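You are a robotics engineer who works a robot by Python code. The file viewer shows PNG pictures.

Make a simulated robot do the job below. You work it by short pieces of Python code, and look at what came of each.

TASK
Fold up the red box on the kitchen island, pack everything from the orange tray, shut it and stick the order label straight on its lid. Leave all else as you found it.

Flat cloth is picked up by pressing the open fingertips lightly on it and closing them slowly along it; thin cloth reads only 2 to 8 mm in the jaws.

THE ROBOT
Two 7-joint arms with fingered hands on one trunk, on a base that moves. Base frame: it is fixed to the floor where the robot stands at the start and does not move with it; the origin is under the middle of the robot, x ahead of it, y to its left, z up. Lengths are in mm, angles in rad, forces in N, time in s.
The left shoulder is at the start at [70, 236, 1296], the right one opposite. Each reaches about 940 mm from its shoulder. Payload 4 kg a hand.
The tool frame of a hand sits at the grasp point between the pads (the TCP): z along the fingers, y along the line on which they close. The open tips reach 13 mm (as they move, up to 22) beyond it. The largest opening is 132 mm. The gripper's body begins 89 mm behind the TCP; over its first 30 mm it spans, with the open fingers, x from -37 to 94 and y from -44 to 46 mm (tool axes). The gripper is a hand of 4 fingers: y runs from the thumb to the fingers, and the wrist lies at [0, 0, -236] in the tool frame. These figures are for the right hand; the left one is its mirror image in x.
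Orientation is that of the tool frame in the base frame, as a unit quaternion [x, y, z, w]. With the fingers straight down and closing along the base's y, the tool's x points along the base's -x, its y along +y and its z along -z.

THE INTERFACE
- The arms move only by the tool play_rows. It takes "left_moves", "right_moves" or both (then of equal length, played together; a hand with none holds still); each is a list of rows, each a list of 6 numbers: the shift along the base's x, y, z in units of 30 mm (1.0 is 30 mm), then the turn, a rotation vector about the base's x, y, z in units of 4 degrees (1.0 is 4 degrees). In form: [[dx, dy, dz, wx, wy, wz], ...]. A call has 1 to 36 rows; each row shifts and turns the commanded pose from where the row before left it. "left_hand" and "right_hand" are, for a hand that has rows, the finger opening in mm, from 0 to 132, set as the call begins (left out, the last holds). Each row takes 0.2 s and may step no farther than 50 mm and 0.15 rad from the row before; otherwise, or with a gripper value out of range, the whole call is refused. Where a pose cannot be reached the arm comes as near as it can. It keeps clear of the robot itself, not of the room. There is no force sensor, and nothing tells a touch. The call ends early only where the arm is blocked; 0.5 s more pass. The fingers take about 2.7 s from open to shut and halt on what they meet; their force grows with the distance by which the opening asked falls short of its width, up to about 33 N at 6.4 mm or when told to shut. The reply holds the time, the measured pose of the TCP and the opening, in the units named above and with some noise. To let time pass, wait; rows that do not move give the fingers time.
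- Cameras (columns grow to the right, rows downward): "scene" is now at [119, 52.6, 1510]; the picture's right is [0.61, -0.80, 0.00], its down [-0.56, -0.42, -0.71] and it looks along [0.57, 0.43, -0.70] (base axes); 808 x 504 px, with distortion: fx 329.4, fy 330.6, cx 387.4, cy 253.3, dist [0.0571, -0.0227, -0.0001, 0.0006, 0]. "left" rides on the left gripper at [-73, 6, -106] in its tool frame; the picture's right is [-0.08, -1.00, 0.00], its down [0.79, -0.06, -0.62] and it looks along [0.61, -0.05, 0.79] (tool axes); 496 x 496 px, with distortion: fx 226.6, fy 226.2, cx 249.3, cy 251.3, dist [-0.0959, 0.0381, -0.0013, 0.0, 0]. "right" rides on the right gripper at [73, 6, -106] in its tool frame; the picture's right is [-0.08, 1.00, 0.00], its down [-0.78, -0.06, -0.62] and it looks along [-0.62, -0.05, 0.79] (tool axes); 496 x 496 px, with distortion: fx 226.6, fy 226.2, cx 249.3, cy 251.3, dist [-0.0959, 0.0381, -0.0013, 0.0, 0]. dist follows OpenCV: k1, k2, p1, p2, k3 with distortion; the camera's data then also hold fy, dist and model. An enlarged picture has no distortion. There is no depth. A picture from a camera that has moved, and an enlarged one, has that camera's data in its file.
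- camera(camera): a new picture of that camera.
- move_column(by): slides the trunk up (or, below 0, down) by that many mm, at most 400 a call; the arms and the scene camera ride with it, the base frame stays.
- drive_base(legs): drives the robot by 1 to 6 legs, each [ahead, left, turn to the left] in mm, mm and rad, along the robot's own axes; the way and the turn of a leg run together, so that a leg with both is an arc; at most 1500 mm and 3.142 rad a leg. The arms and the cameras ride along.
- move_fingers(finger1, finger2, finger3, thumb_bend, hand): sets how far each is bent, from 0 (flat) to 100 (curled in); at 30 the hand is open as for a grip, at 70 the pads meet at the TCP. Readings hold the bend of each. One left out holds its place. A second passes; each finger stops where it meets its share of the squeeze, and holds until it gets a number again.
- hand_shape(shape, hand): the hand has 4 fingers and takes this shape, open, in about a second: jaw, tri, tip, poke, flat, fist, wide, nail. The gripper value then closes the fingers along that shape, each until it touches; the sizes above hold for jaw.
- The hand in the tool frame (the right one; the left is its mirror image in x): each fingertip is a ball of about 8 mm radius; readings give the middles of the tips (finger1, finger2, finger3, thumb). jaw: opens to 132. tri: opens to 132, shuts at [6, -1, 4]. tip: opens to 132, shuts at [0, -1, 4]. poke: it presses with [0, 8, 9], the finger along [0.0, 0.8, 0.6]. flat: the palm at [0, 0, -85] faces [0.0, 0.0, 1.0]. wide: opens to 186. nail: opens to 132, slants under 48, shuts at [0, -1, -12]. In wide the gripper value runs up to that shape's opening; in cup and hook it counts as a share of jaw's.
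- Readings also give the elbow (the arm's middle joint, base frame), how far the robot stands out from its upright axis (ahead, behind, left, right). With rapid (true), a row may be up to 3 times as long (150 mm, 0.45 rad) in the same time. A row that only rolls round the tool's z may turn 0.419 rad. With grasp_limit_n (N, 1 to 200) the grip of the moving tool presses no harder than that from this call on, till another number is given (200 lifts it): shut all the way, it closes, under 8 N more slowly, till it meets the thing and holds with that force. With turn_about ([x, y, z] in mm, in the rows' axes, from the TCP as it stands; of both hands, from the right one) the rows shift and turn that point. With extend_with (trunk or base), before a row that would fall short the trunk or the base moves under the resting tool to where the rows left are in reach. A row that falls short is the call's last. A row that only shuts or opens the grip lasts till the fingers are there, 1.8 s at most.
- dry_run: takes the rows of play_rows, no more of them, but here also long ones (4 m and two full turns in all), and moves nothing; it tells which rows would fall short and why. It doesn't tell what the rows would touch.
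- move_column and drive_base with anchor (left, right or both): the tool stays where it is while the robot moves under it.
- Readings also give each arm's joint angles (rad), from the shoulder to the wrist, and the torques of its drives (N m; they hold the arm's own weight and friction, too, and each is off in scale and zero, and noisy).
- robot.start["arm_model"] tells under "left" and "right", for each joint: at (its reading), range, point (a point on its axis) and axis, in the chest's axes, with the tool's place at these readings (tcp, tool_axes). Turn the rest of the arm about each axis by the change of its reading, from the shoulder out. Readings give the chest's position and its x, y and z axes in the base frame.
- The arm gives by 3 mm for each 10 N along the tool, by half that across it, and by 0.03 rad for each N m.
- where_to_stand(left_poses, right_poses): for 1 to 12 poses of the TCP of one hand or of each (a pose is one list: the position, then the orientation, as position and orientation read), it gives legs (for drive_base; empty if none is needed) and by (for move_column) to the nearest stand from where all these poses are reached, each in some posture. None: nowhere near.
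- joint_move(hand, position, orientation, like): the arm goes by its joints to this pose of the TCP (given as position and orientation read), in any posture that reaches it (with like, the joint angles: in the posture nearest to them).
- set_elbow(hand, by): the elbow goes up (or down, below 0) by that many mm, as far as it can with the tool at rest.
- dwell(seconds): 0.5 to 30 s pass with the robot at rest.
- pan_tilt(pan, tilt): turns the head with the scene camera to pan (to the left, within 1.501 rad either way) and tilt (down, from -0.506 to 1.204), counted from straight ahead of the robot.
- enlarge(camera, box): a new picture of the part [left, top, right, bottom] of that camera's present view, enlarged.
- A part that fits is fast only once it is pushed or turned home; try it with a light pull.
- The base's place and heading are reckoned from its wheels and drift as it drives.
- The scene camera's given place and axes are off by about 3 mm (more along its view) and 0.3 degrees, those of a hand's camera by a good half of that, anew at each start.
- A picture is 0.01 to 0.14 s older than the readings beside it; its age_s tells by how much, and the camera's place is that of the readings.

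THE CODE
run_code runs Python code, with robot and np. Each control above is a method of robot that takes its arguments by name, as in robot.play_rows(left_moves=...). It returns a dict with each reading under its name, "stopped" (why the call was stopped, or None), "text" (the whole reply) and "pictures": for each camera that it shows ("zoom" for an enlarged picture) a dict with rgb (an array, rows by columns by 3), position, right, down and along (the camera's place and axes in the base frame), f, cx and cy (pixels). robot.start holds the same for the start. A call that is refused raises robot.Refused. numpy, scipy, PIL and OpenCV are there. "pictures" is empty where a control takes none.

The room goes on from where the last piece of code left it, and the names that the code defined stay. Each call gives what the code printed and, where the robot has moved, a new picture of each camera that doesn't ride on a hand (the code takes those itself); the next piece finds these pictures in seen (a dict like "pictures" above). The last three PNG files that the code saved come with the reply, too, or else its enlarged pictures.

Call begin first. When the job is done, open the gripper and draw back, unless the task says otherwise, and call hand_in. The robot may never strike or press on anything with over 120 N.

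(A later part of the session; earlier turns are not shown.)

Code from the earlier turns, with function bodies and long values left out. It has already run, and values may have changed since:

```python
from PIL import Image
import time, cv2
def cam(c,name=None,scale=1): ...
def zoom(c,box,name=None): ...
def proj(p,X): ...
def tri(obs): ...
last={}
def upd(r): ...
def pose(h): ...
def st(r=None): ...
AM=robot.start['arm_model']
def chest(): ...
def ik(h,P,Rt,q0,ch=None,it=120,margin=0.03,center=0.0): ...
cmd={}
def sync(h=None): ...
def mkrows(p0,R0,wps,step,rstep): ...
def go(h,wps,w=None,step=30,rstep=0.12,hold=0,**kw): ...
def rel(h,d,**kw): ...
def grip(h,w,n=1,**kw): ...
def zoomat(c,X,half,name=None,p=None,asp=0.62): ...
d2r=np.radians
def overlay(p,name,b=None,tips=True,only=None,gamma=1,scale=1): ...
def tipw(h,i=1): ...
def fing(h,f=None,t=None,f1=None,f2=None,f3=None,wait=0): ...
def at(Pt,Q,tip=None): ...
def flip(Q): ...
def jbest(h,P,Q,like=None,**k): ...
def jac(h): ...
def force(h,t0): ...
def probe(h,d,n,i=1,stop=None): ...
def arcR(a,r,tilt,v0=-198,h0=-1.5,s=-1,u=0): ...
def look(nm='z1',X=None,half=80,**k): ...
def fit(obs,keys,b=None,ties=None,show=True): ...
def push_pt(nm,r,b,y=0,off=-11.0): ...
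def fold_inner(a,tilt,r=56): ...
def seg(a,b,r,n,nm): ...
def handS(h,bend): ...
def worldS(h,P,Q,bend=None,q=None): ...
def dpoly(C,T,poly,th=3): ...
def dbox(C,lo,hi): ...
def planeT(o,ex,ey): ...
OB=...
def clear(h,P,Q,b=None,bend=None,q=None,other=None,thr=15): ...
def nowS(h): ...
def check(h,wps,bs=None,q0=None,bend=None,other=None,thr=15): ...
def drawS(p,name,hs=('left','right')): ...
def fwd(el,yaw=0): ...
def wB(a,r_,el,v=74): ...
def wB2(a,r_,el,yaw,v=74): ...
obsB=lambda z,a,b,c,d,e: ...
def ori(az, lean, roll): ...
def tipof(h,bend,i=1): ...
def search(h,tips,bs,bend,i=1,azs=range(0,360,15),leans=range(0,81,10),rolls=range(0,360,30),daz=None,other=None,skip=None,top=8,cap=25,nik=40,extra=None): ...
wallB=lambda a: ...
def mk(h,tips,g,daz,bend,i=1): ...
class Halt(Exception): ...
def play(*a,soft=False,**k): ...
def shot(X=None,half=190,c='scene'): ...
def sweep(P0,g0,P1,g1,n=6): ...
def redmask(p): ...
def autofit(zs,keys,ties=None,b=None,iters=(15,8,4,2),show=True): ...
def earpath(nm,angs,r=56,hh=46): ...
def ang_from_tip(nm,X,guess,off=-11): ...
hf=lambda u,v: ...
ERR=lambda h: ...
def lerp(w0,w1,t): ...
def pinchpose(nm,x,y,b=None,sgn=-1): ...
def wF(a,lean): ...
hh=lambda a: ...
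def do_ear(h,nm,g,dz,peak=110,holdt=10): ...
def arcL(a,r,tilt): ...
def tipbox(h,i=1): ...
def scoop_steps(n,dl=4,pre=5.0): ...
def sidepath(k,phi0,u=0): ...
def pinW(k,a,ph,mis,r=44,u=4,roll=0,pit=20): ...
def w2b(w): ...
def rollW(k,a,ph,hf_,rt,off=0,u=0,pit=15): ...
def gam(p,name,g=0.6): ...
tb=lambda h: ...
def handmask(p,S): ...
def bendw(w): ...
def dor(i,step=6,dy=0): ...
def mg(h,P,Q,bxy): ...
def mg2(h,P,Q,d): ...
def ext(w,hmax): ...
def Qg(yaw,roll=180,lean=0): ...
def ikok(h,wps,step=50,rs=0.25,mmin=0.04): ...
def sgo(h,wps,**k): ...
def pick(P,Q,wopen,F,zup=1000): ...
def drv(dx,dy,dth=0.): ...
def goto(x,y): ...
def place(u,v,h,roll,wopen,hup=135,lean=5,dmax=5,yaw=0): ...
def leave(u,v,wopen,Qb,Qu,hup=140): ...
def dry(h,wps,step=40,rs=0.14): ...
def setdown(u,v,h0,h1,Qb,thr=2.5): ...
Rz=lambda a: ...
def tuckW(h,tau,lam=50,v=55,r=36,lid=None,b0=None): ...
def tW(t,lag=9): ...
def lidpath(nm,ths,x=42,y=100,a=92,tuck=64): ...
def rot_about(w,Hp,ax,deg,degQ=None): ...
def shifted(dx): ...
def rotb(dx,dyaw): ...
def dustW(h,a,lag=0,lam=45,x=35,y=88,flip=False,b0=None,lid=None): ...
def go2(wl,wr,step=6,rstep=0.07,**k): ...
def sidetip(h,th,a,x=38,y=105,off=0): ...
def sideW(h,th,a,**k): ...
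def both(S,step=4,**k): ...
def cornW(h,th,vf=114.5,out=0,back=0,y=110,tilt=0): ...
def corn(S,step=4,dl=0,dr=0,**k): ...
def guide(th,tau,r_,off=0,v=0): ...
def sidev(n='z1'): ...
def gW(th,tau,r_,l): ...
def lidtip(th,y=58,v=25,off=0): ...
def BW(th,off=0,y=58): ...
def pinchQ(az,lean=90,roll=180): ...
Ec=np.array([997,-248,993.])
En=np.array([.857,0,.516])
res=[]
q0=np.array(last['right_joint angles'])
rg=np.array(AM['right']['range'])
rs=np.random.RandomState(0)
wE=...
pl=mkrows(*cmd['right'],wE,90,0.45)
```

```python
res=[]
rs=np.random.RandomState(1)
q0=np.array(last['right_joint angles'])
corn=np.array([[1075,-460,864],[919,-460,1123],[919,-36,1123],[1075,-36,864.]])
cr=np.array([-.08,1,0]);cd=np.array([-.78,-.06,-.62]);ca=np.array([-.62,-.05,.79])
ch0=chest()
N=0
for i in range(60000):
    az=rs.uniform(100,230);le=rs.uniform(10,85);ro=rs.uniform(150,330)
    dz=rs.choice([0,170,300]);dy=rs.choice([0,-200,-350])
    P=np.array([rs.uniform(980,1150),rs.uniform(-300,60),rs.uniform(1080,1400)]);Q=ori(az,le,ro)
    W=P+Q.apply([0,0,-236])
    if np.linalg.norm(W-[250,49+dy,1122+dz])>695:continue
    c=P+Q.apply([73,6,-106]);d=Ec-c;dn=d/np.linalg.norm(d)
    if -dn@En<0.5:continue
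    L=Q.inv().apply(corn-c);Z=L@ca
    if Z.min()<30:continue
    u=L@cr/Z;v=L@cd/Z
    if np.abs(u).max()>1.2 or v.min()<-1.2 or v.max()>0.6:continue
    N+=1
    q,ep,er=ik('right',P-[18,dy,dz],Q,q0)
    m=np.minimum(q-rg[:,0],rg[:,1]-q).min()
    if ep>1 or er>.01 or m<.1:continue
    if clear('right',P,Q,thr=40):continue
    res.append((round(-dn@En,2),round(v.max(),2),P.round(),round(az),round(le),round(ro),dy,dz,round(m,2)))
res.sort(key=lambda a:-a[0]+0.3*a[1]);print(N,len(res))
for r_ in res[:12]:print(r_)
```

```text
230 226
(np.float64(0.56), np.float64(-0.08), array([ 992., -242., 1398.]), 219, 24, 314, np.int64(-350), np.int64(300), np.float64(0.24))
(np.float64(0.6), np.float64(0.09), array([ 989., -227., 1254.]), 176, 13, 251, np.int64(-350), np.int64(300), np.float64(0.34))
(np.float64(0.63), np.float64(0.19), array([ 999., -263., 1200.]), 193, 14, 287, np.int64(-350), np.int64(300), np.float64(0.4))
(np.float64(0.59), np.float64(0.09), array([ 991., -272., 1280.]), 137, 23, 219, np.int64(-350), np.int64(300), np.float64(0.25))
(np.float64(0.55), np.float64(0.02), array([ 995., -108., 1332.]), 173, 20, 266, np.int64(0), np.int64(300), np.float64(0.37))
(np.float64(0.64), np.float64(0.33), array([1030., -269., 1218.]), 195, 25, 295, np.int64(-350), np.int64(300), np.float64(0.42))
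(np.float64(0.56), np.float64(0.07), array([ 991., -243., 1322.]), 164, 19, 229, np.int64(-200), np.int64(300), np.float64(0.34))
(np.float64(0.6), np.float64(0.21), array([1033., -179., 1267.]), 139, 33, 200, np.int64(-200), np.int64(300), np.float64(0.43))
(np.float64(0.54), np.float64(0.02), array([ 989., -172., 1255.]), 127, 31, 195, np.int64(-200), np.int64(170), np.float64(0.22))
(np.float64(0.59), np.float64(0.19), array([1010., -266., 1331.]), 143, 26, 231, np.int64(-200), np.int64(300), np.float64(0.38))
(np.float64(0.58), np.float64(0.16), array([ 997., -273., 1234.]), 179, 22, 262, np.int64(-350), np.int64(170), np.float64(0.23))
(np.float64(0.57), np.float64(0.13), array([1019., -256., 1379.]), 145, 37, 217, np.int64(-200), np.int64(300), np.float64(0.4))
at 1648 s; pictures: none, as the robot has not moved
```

```python
upd(robot.move_column(by=280));sync();st();print(chest()[0])
wE2=[(np.array([1040,-110,1300.]),ori(168,32,258))]
pl=mkrows(*cmd['right'],wE2,70,0.3)
qs=check('right',pl,thr=70)
r=dry('right',wE2)
```

```text
t=1652.8 stopped=None
 left p=[713.9, 500.4, 1295.0] y=[-1.   -0.    0.01] z=[ 0.   -1.   -0.03] w=132.2 jaw
 right p=[1094.7, 0.0, 1512.7] y=[-0.02 -0.67  0.74] z=[ 0.9  -0.33 -0.27] w=23.8 tip
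[ 171.1  283.4 1400.6]
0 [1081.  -28. 1460.] ik0/0.00 [ 1.55  0.29 -0.67  0.79 -0.53 -1.14  1.96] m0.69 | 
1 [1067.  -55. 1406.] ik0/0.00 [ 1.52  0.28 -0.47  0.71 -0.62 -1.22  2.01] m0.67 | 
2 [1054.  -82. 1353.] ik0/0.00 [ 1.52  0.27 -0.3   0.55 -0.65 -1.26  2.03] m0.51 | 
3 [1040. -110. 1300.] ik0/0.00 [ 1.6   0.26 -0.16  0.25 -0.52 -1.24  1.89] m0.21 | 
7 every row is in reach
right fingertips at the last pose, as now bent (base frame): [[1050.0, -210.0, 1334.0], [1042.0, -130.0, 1299.0], [1012.0, -208.0, 1307.0], [1042.0, -88.0, 1295.0]]
at 1653 s; pictures: scene
```

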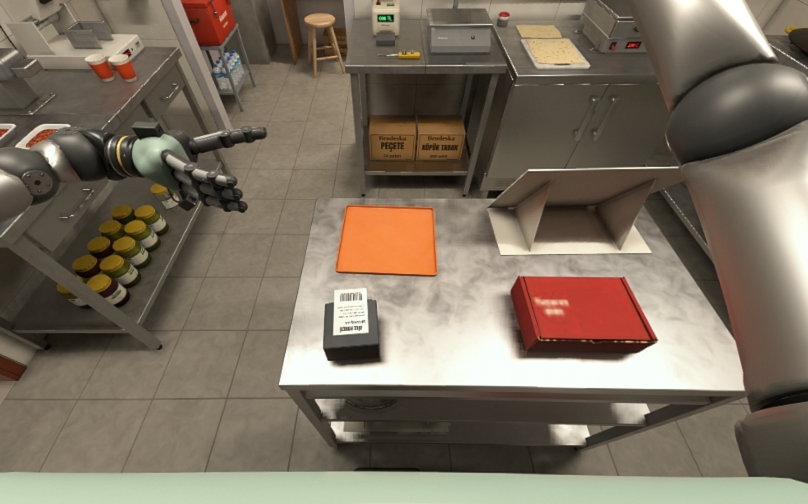

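```python
wE2=[(np.array([1028,-100,1300.]),ori(168,30,258))]
go('right',wE2,step=30)
pr=cam('right','r',1.5)
z=zoomat('right',Ec,130,'z1')
def rectp(p,O,ex,ey,w,h,s,name=None):
    xs=(np.arange(int(w*s))+.5)/s;ys=(np.arange(int(h*s))+.5)/s
    X=(O+xs[None,:,None]*ex+ys[:,None,None]*ey).reshape(-1,3)
    uv=proj(p,X).reshape(len(ys),len(xs),2).astype('f4')
    im=cv2.remap(p['rgb'],uv[...,0],uv[...,1],cv2.INTER_CUBIC)
    if name:Image.fromarray(im).save(name+'.png')
    return im
ey=np.array([156,0,-259.]);ey/=np.linalg.norm(ey)
im=rectp(z,np.array([919,-480,1123.])-20*ey,np.array([0,1.,0]),ey,470,345,2.2,'z2')
```

```text
t=1655.7 stopped=None
 left p=[713.7, 499.9, 1295.5] y=[-1. -0.  0.] z=[ 0.   -1.   -0.03] w=132.2 jaw
 right p=[1026.9, -101.8, 1301.1] y=[-0.03 -0.99  0.1 ] z=[ 0.48 -0.1  -0.87] w=23.8 tip
   right err [-1.1 -1.8  1.1] [-0.   0.4 -0. ] q [ 1.55  0.27 -0.1   0.38 -0.63 -1.36  1.98]
at 1656 s; pictures: scene, r.png, z1.png, z2.png
```

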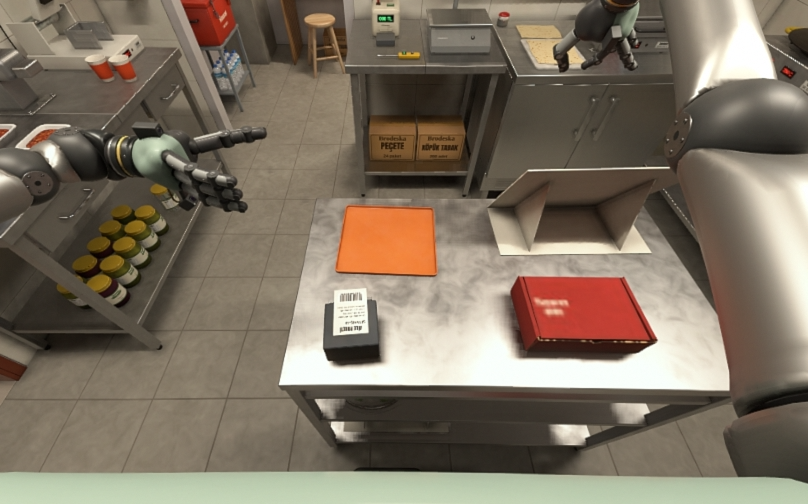

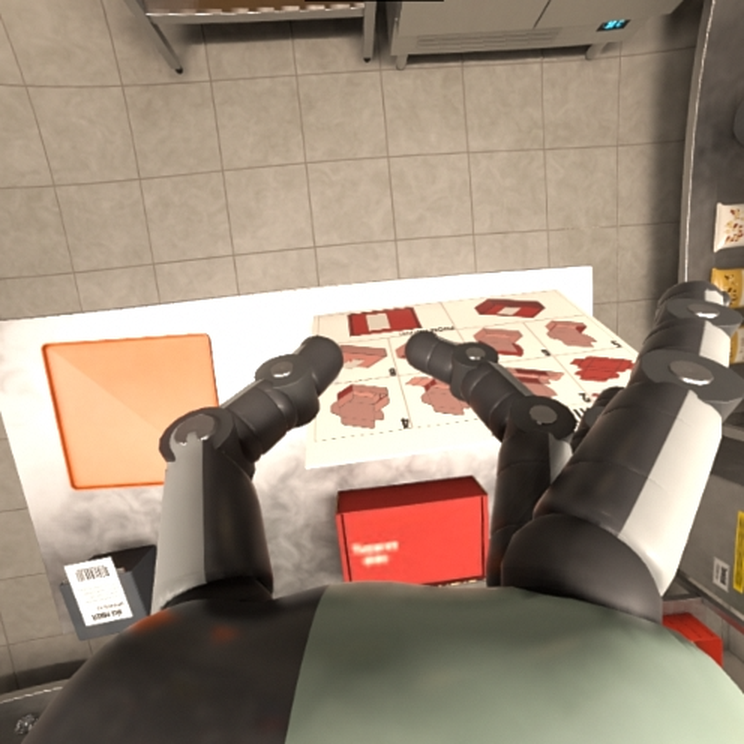

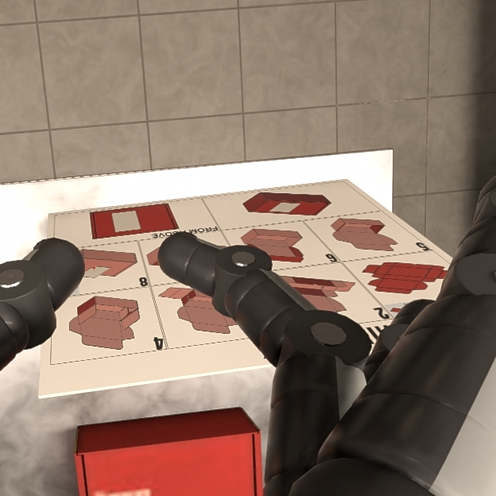

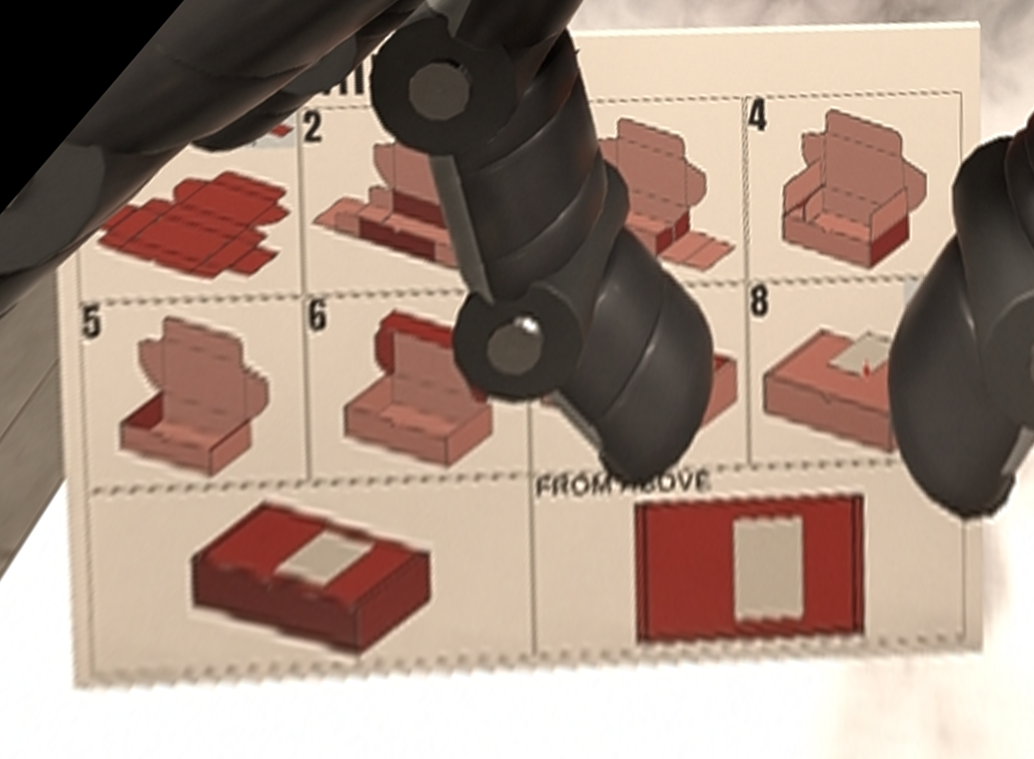

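```python
grip('right',132,n=1,quiet=True);upd(robot.dwell(seconds=1))
z=zoomat('right',Ec+[0,0,20],115,'z1')
im=rectp(z,np.array([919,-480,1123.])-20*ey,np.array([0,1.,0]),ey,470,345,2.2,'z2')
z=zoomat('right',np.array([1020,-120,955.]),45)
im=rectp(z,np.array([919,-250,1123.])+90*ey,np.array([0,1.,0]),ey,230,210,4,'z0')
```

```text
at 1659 s; pictures: scene, z1.png, z2.png, z0.png
```

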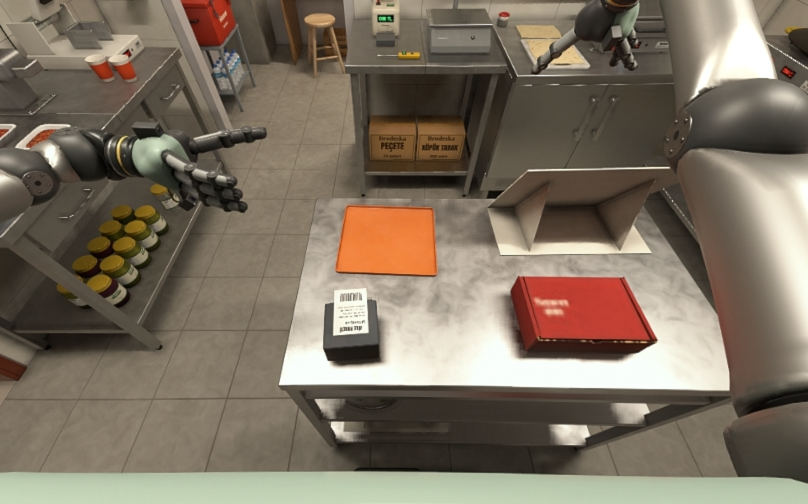

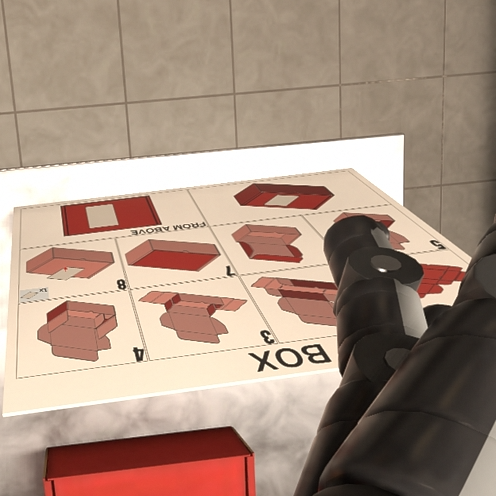

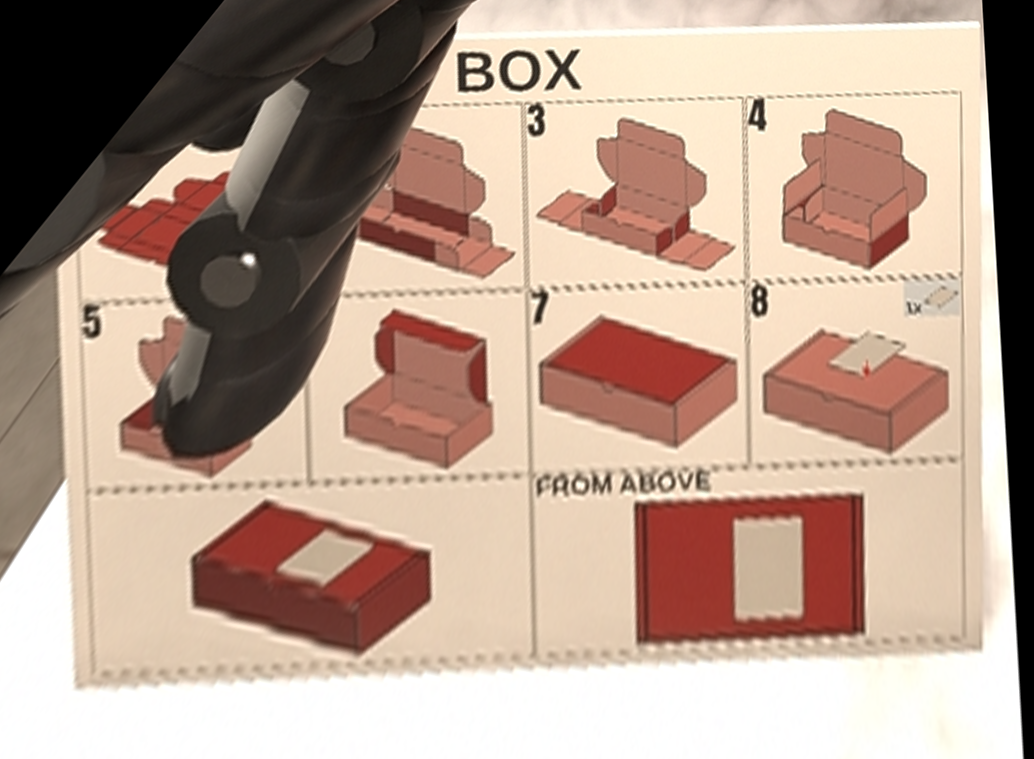

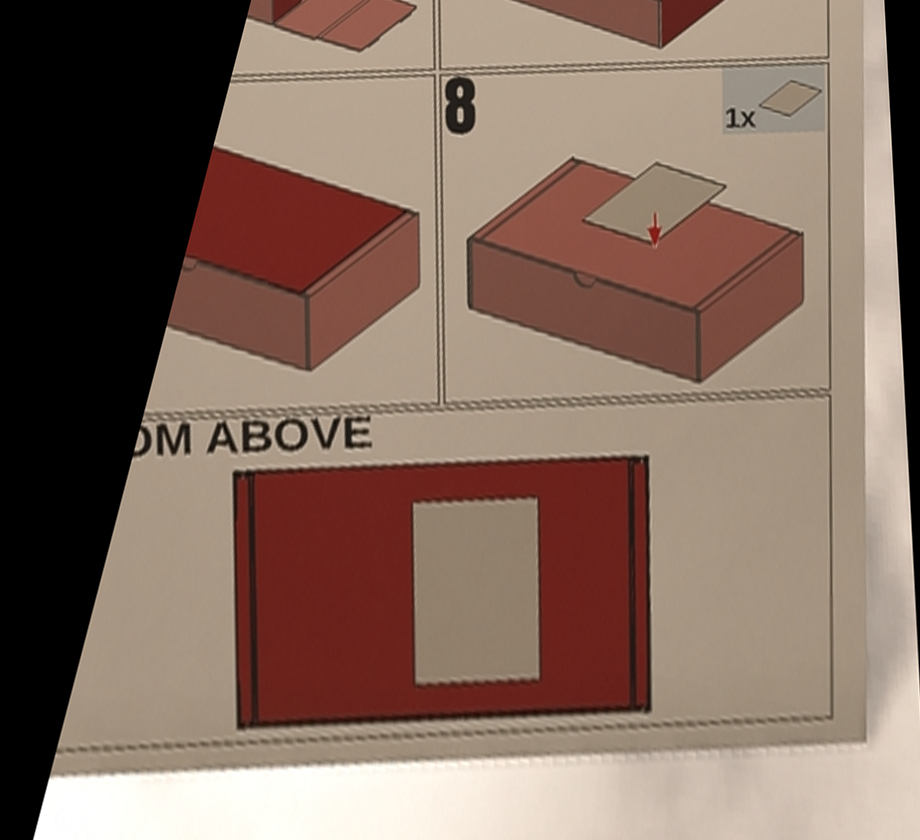

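```python
w1=[(np.array([950,0,1400.]),ori(185,60,220)),(np.array([800,130,1400.]),ori(240,72,180))]
qs=check('right',mkrows(*cmd['right'],w1,90,0.45),thr=70,other=nowS('left'))
r=dry('right',w1)
Pp=np.array([702.5,352,936.])
for az in (300,310,320,335):
    Q=ori(az,70.6,180);P=Pp-Q.apply([0,-9.4,0.3])
    print(az,[(dz,[mg2('right',P,Q,[20,dy,dz]) for dy in (0,100,200)]) for dz in (-280,-200,-100)])
```

```text
0 [1002.  -67. 1333.] ik0/0.00 [ 1.33  0.28 -0.    0.89 -1.15 -1.43  2.22] m0.32 | 
1 [ 976.  -33. 1367.] ik0/0.00 [ 1.23  0.25  0.09  1.19 -1.44 -1.4   2.2 ] m0.03 | 
2 [ 950.    0. 1400.] ik0/0.00 [ 1.14 -0.02  0.46  1.46 -1.44 -1.56  1.64] m0.03 | 
3 [ 912.   32. 1400.] ik12/0.02 [ 1.24 -0.37  0.98  1.62 -1.44 -1.7   0.9 ] m0.03 | 
4 [ 875.   65. 1400.] ik60/0.16 [ 1.11 -0.37  0.87  1.63 -1.44 -1.46  0.71] m0.03 | 
5 [ 838.   98. 1400.] ik0/0.00 [ 0.93  0.6  -0.02  1.77 -1.44 -0.24  1.48] m0.03 | 
6 [ 800.  130. 1400.] ik0/0.00 [ 0.98  0.66 -0.12  1.74 -1.44  0.03  1.23] m0.03 | 
19 every row is in reach
right fingertips at the last pose, as now bent (base frame): [[790.0, 159.0, 1503.0], [814.0, 154.0, 1470.0], [831.0, 137.0, 1498.0], [789.0, 112.0, 1328.0]]
300 [(-280, [0.86, 0.51, 0.54]), (-200, [0.71, 0.64, 0.54]), (-100, [0.58, 0.62, 0.25])]
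310 [(-280, [0.69, 0.44, 0.32]), (-200, [0.61, 0.43, 0.24]), (-100, [0.5, 0.44, 0.21])]
320 [(-280, [0.45, 0.37, 0.2]), (-200, [0.36, 0.31, 0.19]), (-100, [0.27, 0.23, 0.04])]
335 [(-280, [0.1, 0.09, None]), (-200, [0.03, 0.05, 0.03]), (-100, [None, None, None])]
at 1659 s; pictures: scene
```

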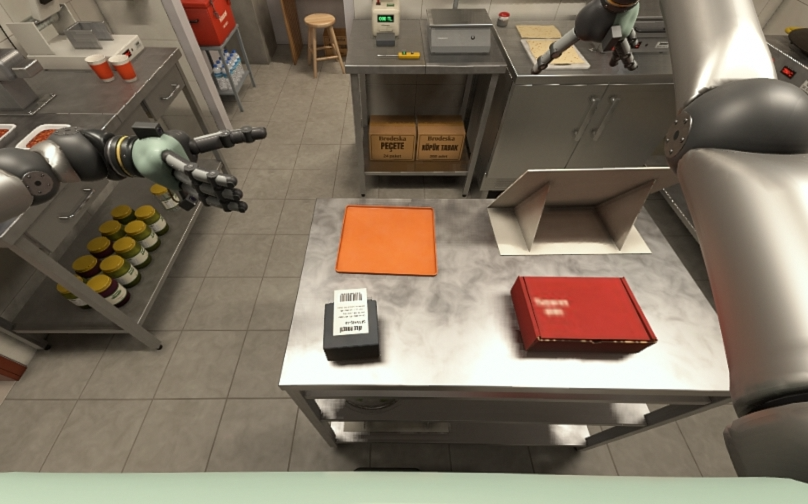

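```python
w1=[(np.array([1090,0,1500.]),ori(162,72,220)),(np.array([920,100,1490.]),ori(205,75,180)),(np.array([790,150,1390.]),ori(270,72,165))]
qs=check('right',mkrows(*cmd['right'],w1,90,0.45),thr=70,other=nowS('left'))
r=dry('right',w1)
```

```text
0 [1049.  -67. 1367.] ik0/0.00 [ 1.5   0.27 -0.31  0.64 -0.73 -1.3   2.08] m0.61 | 
1 [1069.  -33. 1433.] ik0/0.00 [ 1.52  0.29 -0.56  0.79 -0.65 -1.19  2.03] m0.70 | 
2 [1090.    0. 1500.] ik0/0.00 [ 1.6   0.32 -0.83  0.85 -0.5  -1.03  1.92] m0.72 | 
3 [1033.   33. 1497.] ik0/0.00 [ 1.45  0.53 -0.75  1.3  -0.74 -0.93  1.88] m0.73 | 
4 [ 977.   67. 1493.] ik0/0.00 [ 1.39  0.67 -0.7   1.54 -0.91 -0.71  1.78] m0.56 | 
5 [ 920.  100. 1490.] ik0/0.00 [ 1.39  0.76 -0.67  1.67 -1.04 -0.44  1.62] m0.42 | 
6 [ 877.  117. 1457.] ik0/0.00 [ 1.26  0.86 -0.61  1.66 -0.99  0.02  1.33] m0.48 | 
7 [ 833.  133. 1423.] ik0/0.00 [ 1.28  0.85 -0.67  1.51 -1.09  0.44  0.99] m0.38 | 
8 [ 790.  150. 1390.] ik0/0.00 [ 1.47  0.77 -0.94  1.24 -1.33  0.82  0.51] m0.13 | 
25 every row is in reach
right fingertips at the last pose, as now bent (base frame): [[742.0, 168.0, 1484.0], [771.0, 178.0, 1458.0], [787.0, 173.0, 1491.0], [810.0, 131.0, 1321.0]]
at 1659 s; pictures: scene
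```

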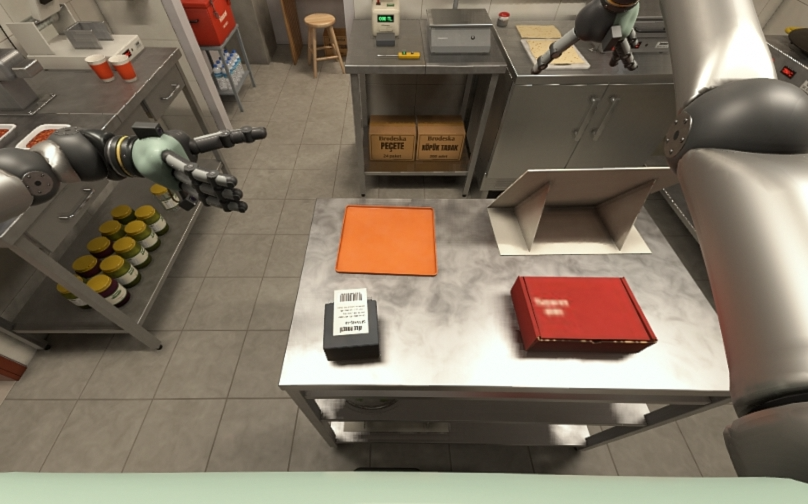

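```python
go('right',w1,step=30)
upd(robot.move_column(by=-280));sync();st();print(chest()[0])
fing('right',f1=5,f2=76,f3=5,t=52,wait=1)
za=zoom('right',[150,150,350,350])
fing('right',t=69,wait=1)
zb=zoom('right',[150,150,350,350])
Image.fromarray(np.hstack([za['rgb'],zb['rgb']])).save('z1.png')
print(last['right_grip_width'])
```

```text
t=1665.2 stopped=None
 left p=[714.4, 499.1, 1294.4] y=[-1.   -0.01  0.  ] z=[ 0.   -1.   -0.03] w=132.2 jaw
 right p=[788.2, 150.1, 1391.4] y=[-0.26  0.3   0.92] z=[ 0.01  0.95 -0.31] w=131.6 tip
   right err [-1.8  0.1  1.4] [ 0.1  0.  -0.5] q [ 1.48  0.81 -0.99  1.29 -1.26  0.85  0.56]
t=1669.9 stopped=None
 left p=[713.2, 499.1, 1015.2] y=[-1. -0. -0.] z=[ 0.   -1.   -0.03] w=132.2 jaw
 right p=[787.0, 149.8, 1111.9] y=[-0.26  0.3   0.92] z=[ 0.01  0.95 -0.31] w=131.6 tip
[ 169.2  282.6 1124.3]
right bend [4.0, 76.0, 4.0, 52.0] [[23.2, 100.1, -9.0], [0.4, -2.5, -1.0], [-22.8, 99.0, -9.1], [0.4, -40.2, 3.6]]
right bend [4.0, 75.0, 4.0, 69.0] [[23.2, 100.1, -9.0], [0.2, -0.5, -1.4], [-22.8, 99.0, -9.1], [0.3, -13.7, 3.3]]
101.7
at 1675 s; pictures: scene, z1.png
```

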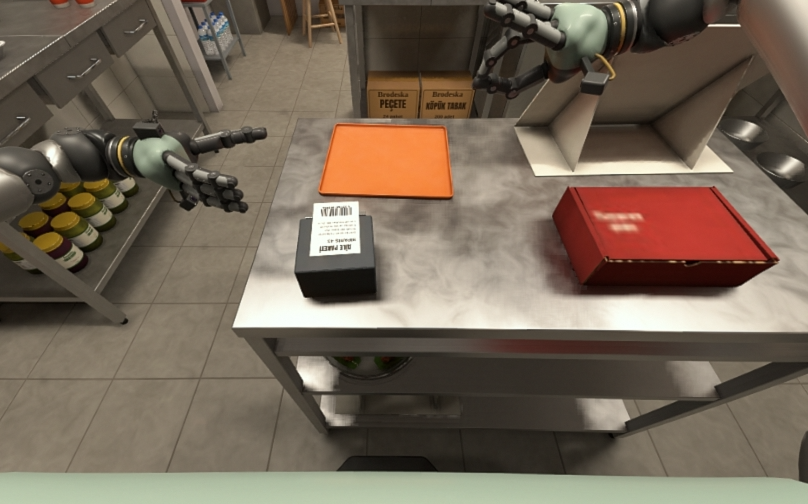

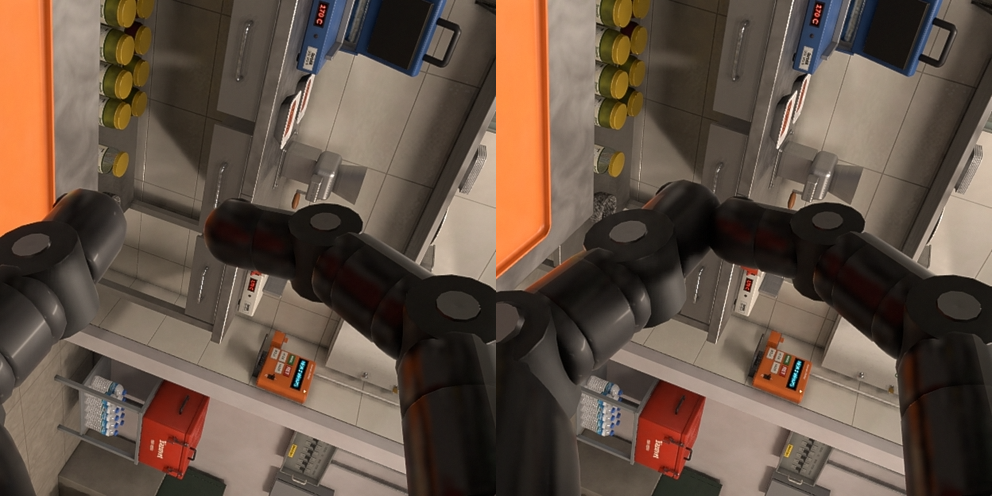

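```python
fing('right',f2=76,t=50,wait=0.5)
OB['printer']=([570,300,860],[686,428,936])
OB['tray']=([805,145,860],[1085,435,876])
AZ=318;QL=ori(AZ,70.6,180);eL=np.array([np.cos(d2r(AZ)),np.sin(d2r(AZ)),0])
PIN=np.array([0,-7.3,1.0]);Pp=np.array([703.0,357.0,936.])
PG=Pp-QL.apply(PIN);print(PG)
wA=[(PG+eL*45+[0,0,110],QL),(PG+eL*45+[0,0,9],QL),(PG+eL*22+[0,0,9],QL),(PG+[0,0,9],QL),(PG+[0,0,2],QL)]
qs=check('right',mkrows(*cmd['right'],wA,90,0.45),thr=30,other=nowS('left'))
r=dry('right',wA)
```

```text
right bend [4.0, 76.0, 4.0, 50.0] [[23.2, 100.1, -9.0], [0.7, -2.1, -1.5], [-22.8, 99.0, -9.1], [-0.1, -44.0, 3.1]]
[701.899 357.991 943.218]
0 [ 770.  209. 1092.] ik0/0.00 [ 1.69  0.55 -1.36  0.99 -1.44  1.12  0.27] m0.03 | 
1 [ 753.  269. 1073.] ik0/0.00 [ 1.89  0.23 -2.03  0.8  -1.17  1.7   0.25] m0.30 | 
2 [ 735.  328. 1053.] ik0/0.00 [ 1.82 -0.02 -2.21  0.57 -0.72  1.98  0.58] m0.03 | 
3 [ 735.  328. 1003.] ik0/0.00 [ 1.74 -0.02 -2.22  0.57 -0.69  1.93  0.54] m0.08 | 
4 [735. 328. 952.] ik0/0.00 [ 1.65 -0.04 -2.25  0.52 -0.64  1.91  0.53] m0.10 | 
5 [718. 343. 952.] ik0/0.00 [ 1.68 -0.02 -2.19  0.65 -0.75  1.81  0.46] m0.19 | printer/f2tip:30
6 [702. 358. 952.] ik0/0.00 [ 1.69  0.   -2.12  0.74 -0.85  1.73  0.41] m0.28 | printer/f2tip:16
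7 [702. 358. 945.] ik0/0.00 [ 1.68  0.   -2.12  0.73 -0.84  1.72  0.4 ] m0.28 | printer/f2tip:12
12 every row is in reach
right fingertips at the last pose, as now bent (base frame): [[671.0, 357.0, 1042.0], [707.0, 356.0, 943.0], [702.0, 391.0, 1041.0], [713.0, 351.0, 902.0]]
at 1676 s; pictures: scene
```

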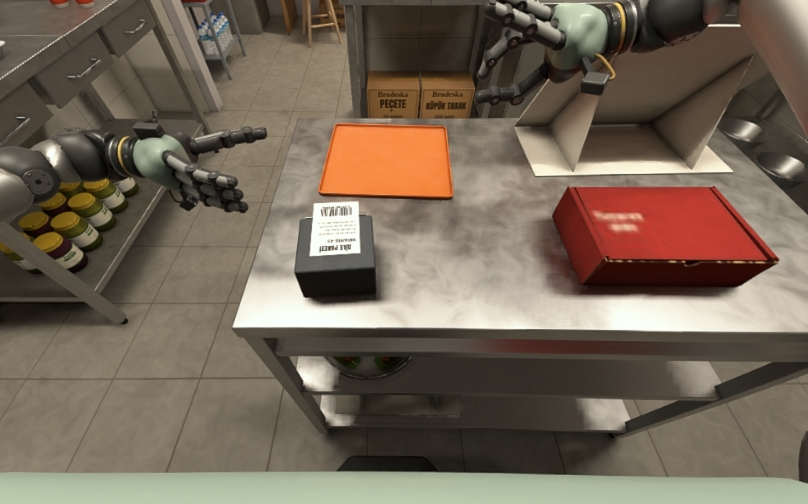

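```python
AZ=315;QL=ori(AZ,70.6,180);eL=np.array([np.cos(d2r(AZ)),np.sin(d2r(AZ)),0])
PG=Pp-QL.apply(PIN)
wA=[(np.array([735,250,1070.]),ori(290,71,175)),(PG+eL*32+[0,0,65],QL)]
qs=check('right',mkrows(*cmd['right'],wA,60,0.3),thr=30,other=nowS('left'))
r=dry('right',wA)
assert 'every row' in r['text']
go('right',wA,step=20,rstep=0.08)
def lab3():
    a=zoomat('scene',[690,365,936],70,'z0');b=zoomat('left',[700,365,936],75);c=cam('right')
    Image.fromarray(np.hstack([b['rgb'][::-1,::-1],c['rgb']])).save('z1.png')
    return a,b,c
a,b,c=lab3()
```

```text
0 [ 770.  183. 1098.] ik0/0.00 [ 1.5   0.73 -1.05  1.26 -1.29  0.89  0.55] m0.17 | 
1 [ 752.  217. 1084.] ik0/0.00 [ 1.52  0.65 -1.12  1.23 -1.33  0.94  0.51] m0.13 | 
2 [ 735.  250. 1070.] ik0/0.00 [ 1.55  0.56 -1.19  1.17 -1.37  1.    0.47] m0.09 | 
3 [ 730.  293. 1039.] ik0/0.00 [ 1.78  0.25 -1.82  0.85 -1.37  1.51  0.15] m0.09 | 
4 [ 725.  335. 1008.] ik0/0.00 [ 1.78  0.   -2.18  0.67 -0.93  1.85  0.37] m0.16 | 
7 every row is in reach
right fingertips at the last pose, as now bent (base frame): [[694.0, 336.0, 1105.0], [729.0, 334.0, 1006.0], [726.0, 369.0, 1104.0], [735.0, 328.0, 965.0]]
t=1679.4 stopped=None
 left p=[714.1, 499.4, 1015.9] y=[-1. -0.  0.] z=[ 0.   -1.   -0.03] w=132.2 jaw
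 right p=[728.2, 333.7, 1006.7] y=[-0.23  0.23  0.94] z=[-0.67  0.66 -0.33] w=129.8 fingers
   right err [ 3.6 -1.7 -1.5] [-0.   0.3  0.2] q [ 1.78  0.07 -2.11  0.74 -0.81  1.79  0.51]
at 1679 s; pictures: scene, z0.png, z1.png
```

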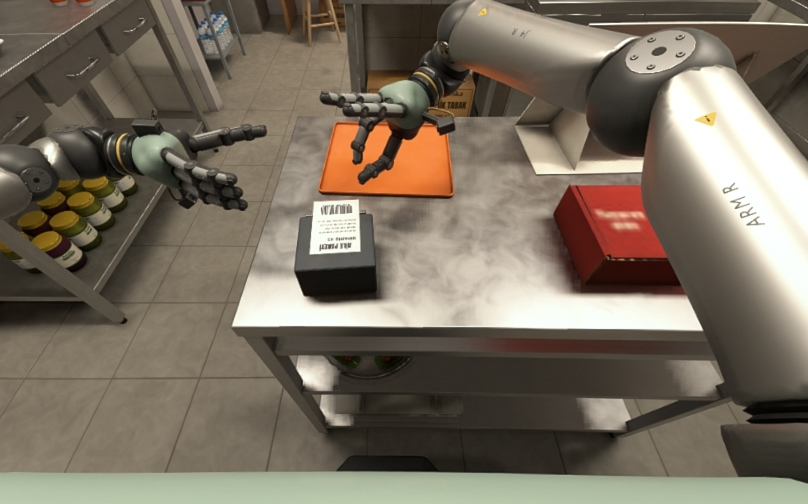

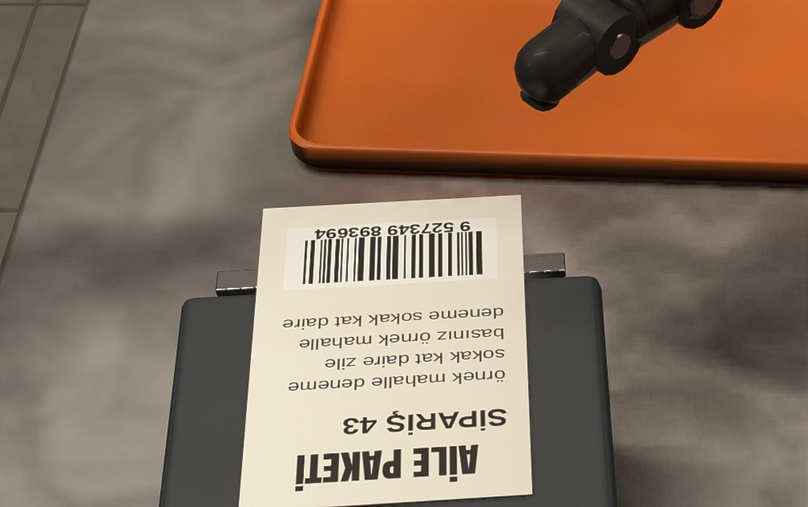

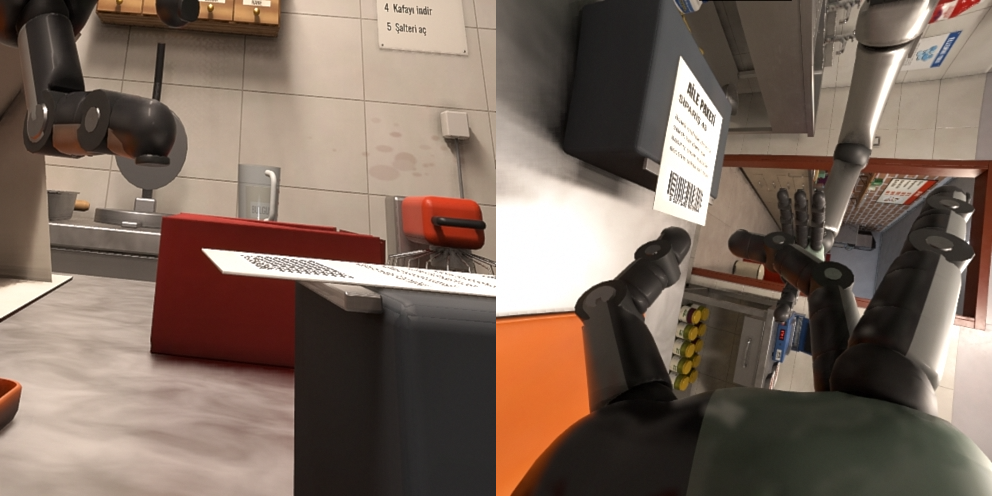

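```python
print('FR',tri([(a,(521,195)),(b,(293,246)),(c,(157,209.5))]))
print('FL',tri([(a,(263,209)),(b,(273,223)),(c,(208,227))]))
print('NR',tri([(a,(532,494)),(c,(184.5,56.5))]))
print('FR l+r',tri([(b,(293,246)),(c,(157,209.5))]),'FL',tri([(b,(273,223)),(c,(208,227))]))
tt=tipw('right',3);print('thumb',tt,proj(a,tt),495-proj(b,tt),proj(c,tt)+[496,0])
print(pose('right')[0],cmd['right'][0])
```

```text
FR (array([715.107, 335.186, 935.836]), [2.7, 3.6, 3.9])
FL (array([709.447, 410.061, 935.452]), [2.2, 4.1, 3.8])
NR (array([604.299, 326.226, 937.085]), [2.9, 2.9])
FR l+r (array([713.986, 343.735, 933.114]), [1.3, 1.3]) FL (array([708.142, 422.192, 932.787]), [1.5, 1.5])
thumb [736.342 325.502 964.131] [[542.558  74.556]] [[143.765 128.343]] [[666.947 238.856]]
[ 728.2  333.7 1006.7] [ 724.58   335.42  1008.218]
at 1679 s; pictures: none, as the robot has not moved
```

```python
Pp=np.array([703.0,358.5,935.5]);PG=Pp-QL.apply(PIN)
sgo('right',[(PG+eL*32+[0,0,9],QL)],step=10,hold=2)
def lab3(X=(705,355,936)):
    a=zoomat('scene',X,70,'z0');b=zoomat('left',X,60);c=zoom('right',[150,120,350,320])
    Image.fromarray(np.hstack([b['rgb'][::-1,::-1],np.rot90(c['rgb'])])).save('z1.png')
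    return a,b,c
a,b,c=lab3();print(tipw('right',1),tipw('right',3))
```

```text
t=1681.7 stopped=None
 left p=[714.4, 500.2, 1015.6] y=[-1.   -0.01  0.  ] z=[ 0.01 -1.   -0.03] w=132.2 jaw
 right p=[728.1, 336.3, 950.5] y=[-0.23  0.24  0.94] z=[-0.67  0.66 -0.33] w=129.8 fingers
   right err [ 3.5 -0.6 -1.2] [-0.2  0.3  0.1] q [ 1.69  0.06 -2.13  0.71 -0.75  1.74  0.5 ]
[729.094 334.307 949.02 ] [736.229 327.96  907.956]
at 1682 s; pictures: scene, z0.png, z1.png
```

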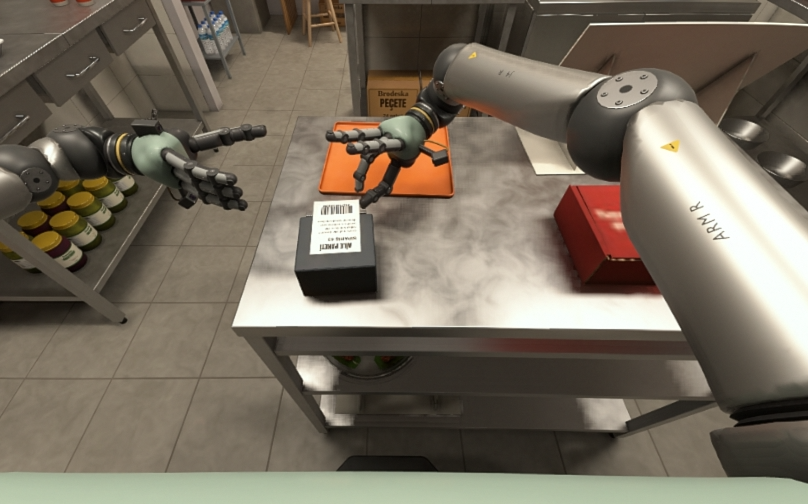

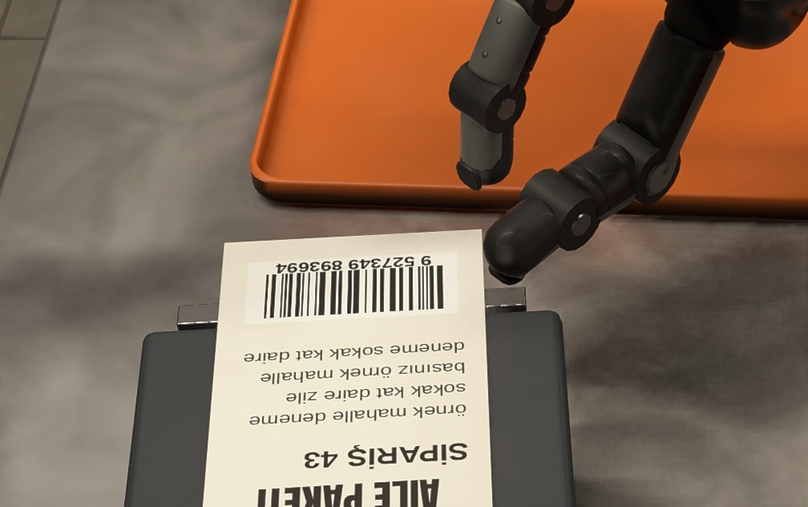

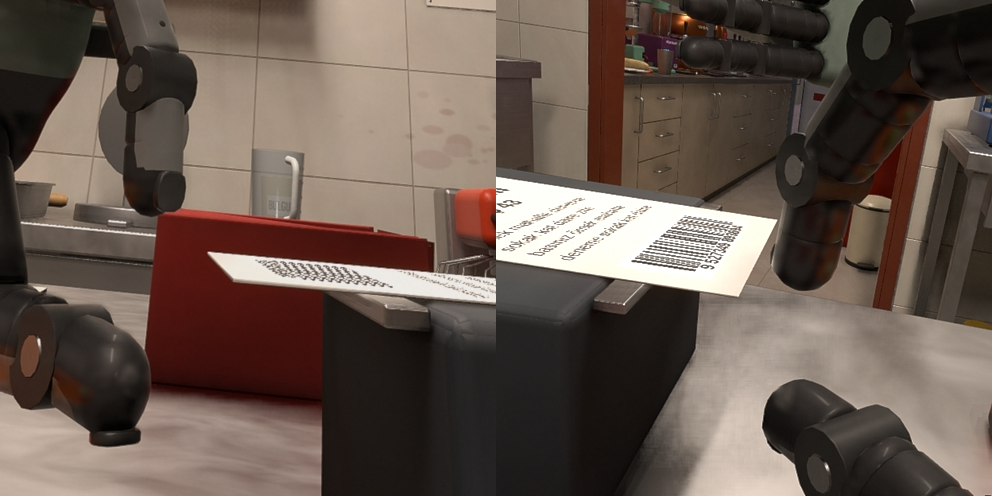

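```python
Pp=np.array([702.0,358.0,932.5]);PG=Pp-QL.apply(PIN)
off=np.array([3.3,-0.7,-1.2])
sgo('right',[(PG-off+[0,0,8],QL)],step=6,hold=2)
a,b,c=lab3();print(tipw('right',1),tipw('right',3))
```

```text
t=1683.4 stopped=None
 left p=[714.4, 500.1, 1015.6] y=[-1. -0. -0.] z=[ 0.   -1.   -0.03] w=132.2 jaw
 right p=[701.1, 359.3, 947.6] y=[-0.23  0.24  0.94] z=[-0.67  0.66 -0.33] w=129.8 fingers
   right err [ 3.4 -0.4 -1.3] [-0.2  0.3  0.1] q [ 1.69  0.1  -2.    0.86 -0.87  1.59  0.45]
[702.094 357.307 946.12 ] [709.229 350.96  905.056]
at 1683 s; pictures: scene, z0.png, z1.png
```

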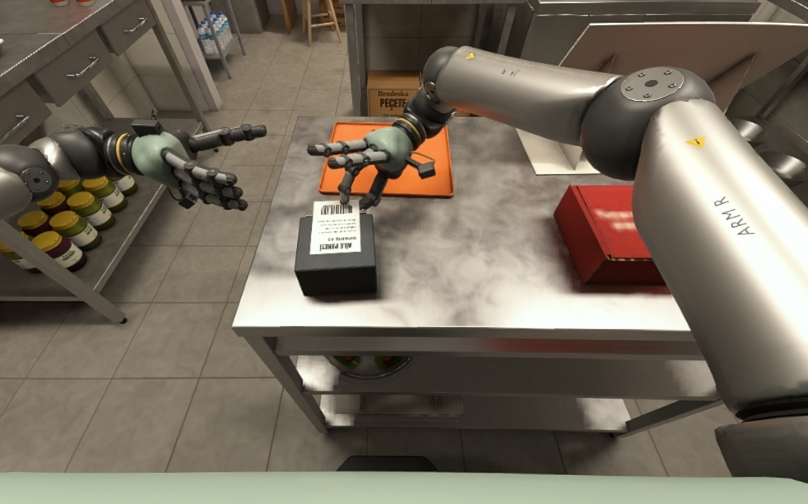

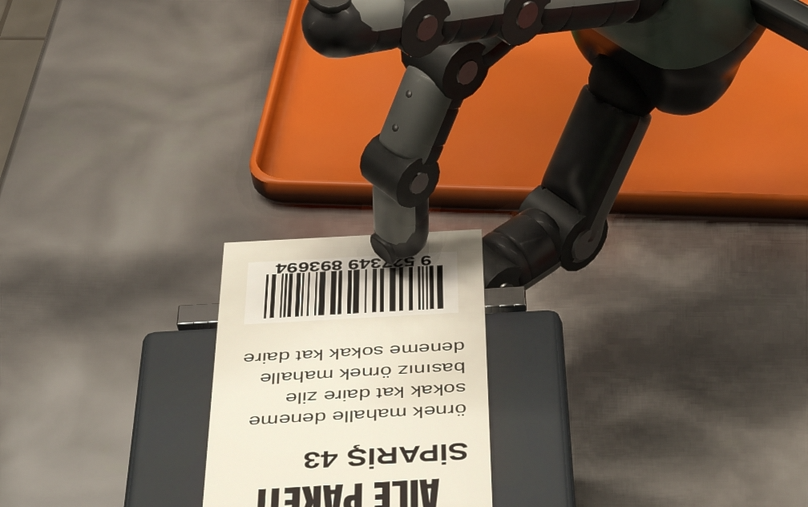

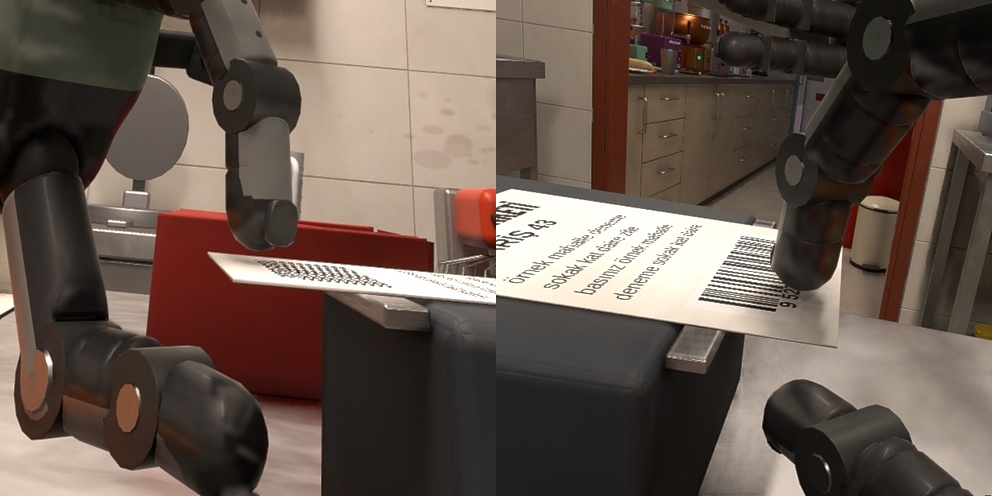

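```python
rel('right',[1.2,0,-4],step=2,hold=2)
fing('right',t=61,wait=0.5)
a,b,c=lab3();print(tipw('right',1),tipw('right',3))
```

```text
t=1684.5 stopped=None
 left p=[714.3, 500.1, 1015.6] y=[-1.  0.  0.] z=[ 0.   -1.   -0.03] w=132.2 jaw
 right p=[701.7, 359.5, 943.9] y=[-0.23  0.24  0.94] z=[-0.67  0.66 -0.33] w=129.8 fingers
   right err [ 2.8 -0.2 -1. ] [-0.2  0.3  0.1] q [ 1.68  0.09 -2.    0.85 -0.86  1.6   0.46]
right bend [4.0, 76.0, 4.0, 61.0] [[23.2, 100.1, -9.0], [0.7, -2.1, -1.5], [-23.8, 97.3, -8.5], [-0.4, -24.9, 4.2]]
[702.794 357.507 942.52 ] [705.005 356.649 919.112]
at 1686 s; pictures: scene, z0.png, z1.png
```

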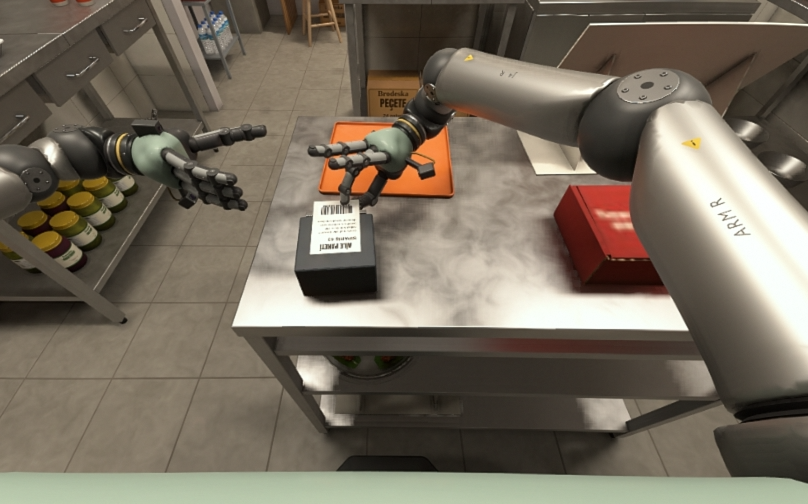

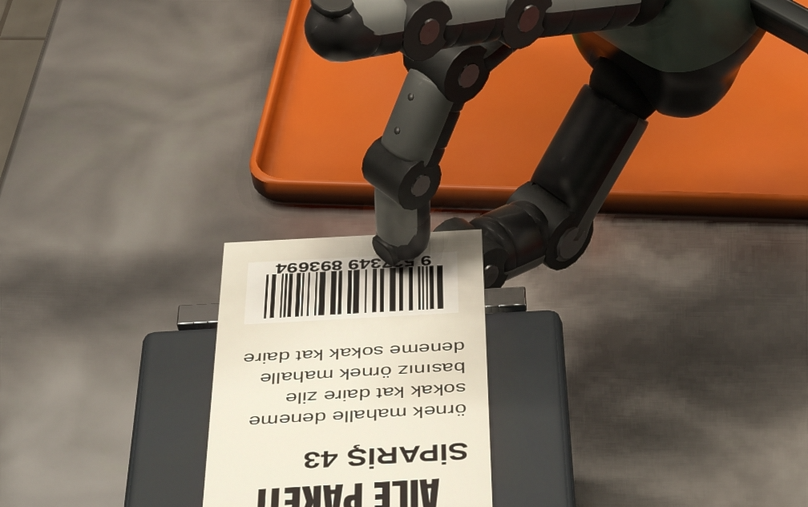

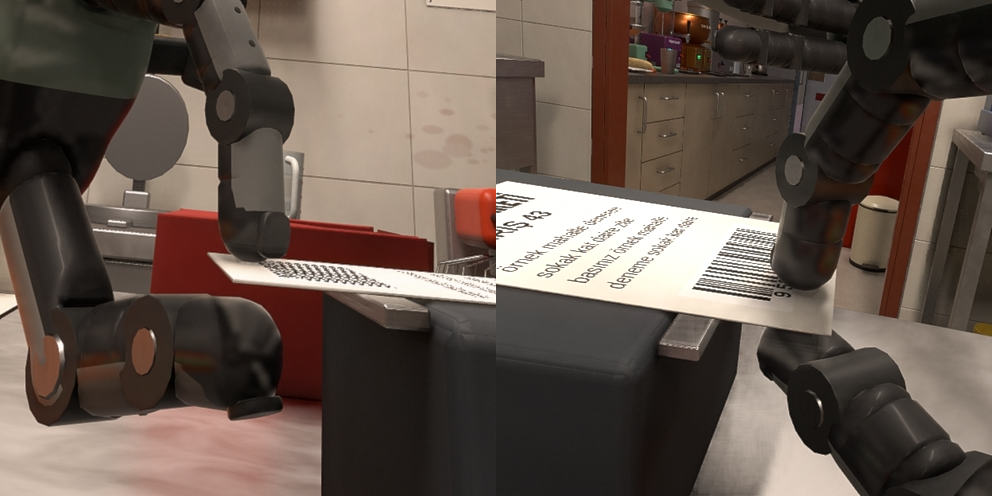

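```python
tq0=np.array(last['right_joint torques'])
fing('right',t=65)
fing('right',t=68.5,wait=0.5)
a,b,c=lab3();print(tipw('right',1),tipw('right',3),force('right',tq0))
```

```text
right bend [4.0, 76.0, 4.0, 65.0] [[23.2, 100.1, -9.0], [0.7, -2.1, -1.5], [-23.8, 97.3, -8.5], [0.2, -18.2, 4.3]]
right bend [4.0, 76.0, 4.0, 66.0] [[23.2, 100.1, -9.0], [0.7, -2.1, -1.5], [-23.8, 97.3, -8.5], [-0.2, -15.0, 2.6]]
[702.694 357.507 942.52 ] [703.555 357.8   928.984] [-0.444  0.368  1.108]
at 1689 s; pictures: scene, z0.png, z1.png
```

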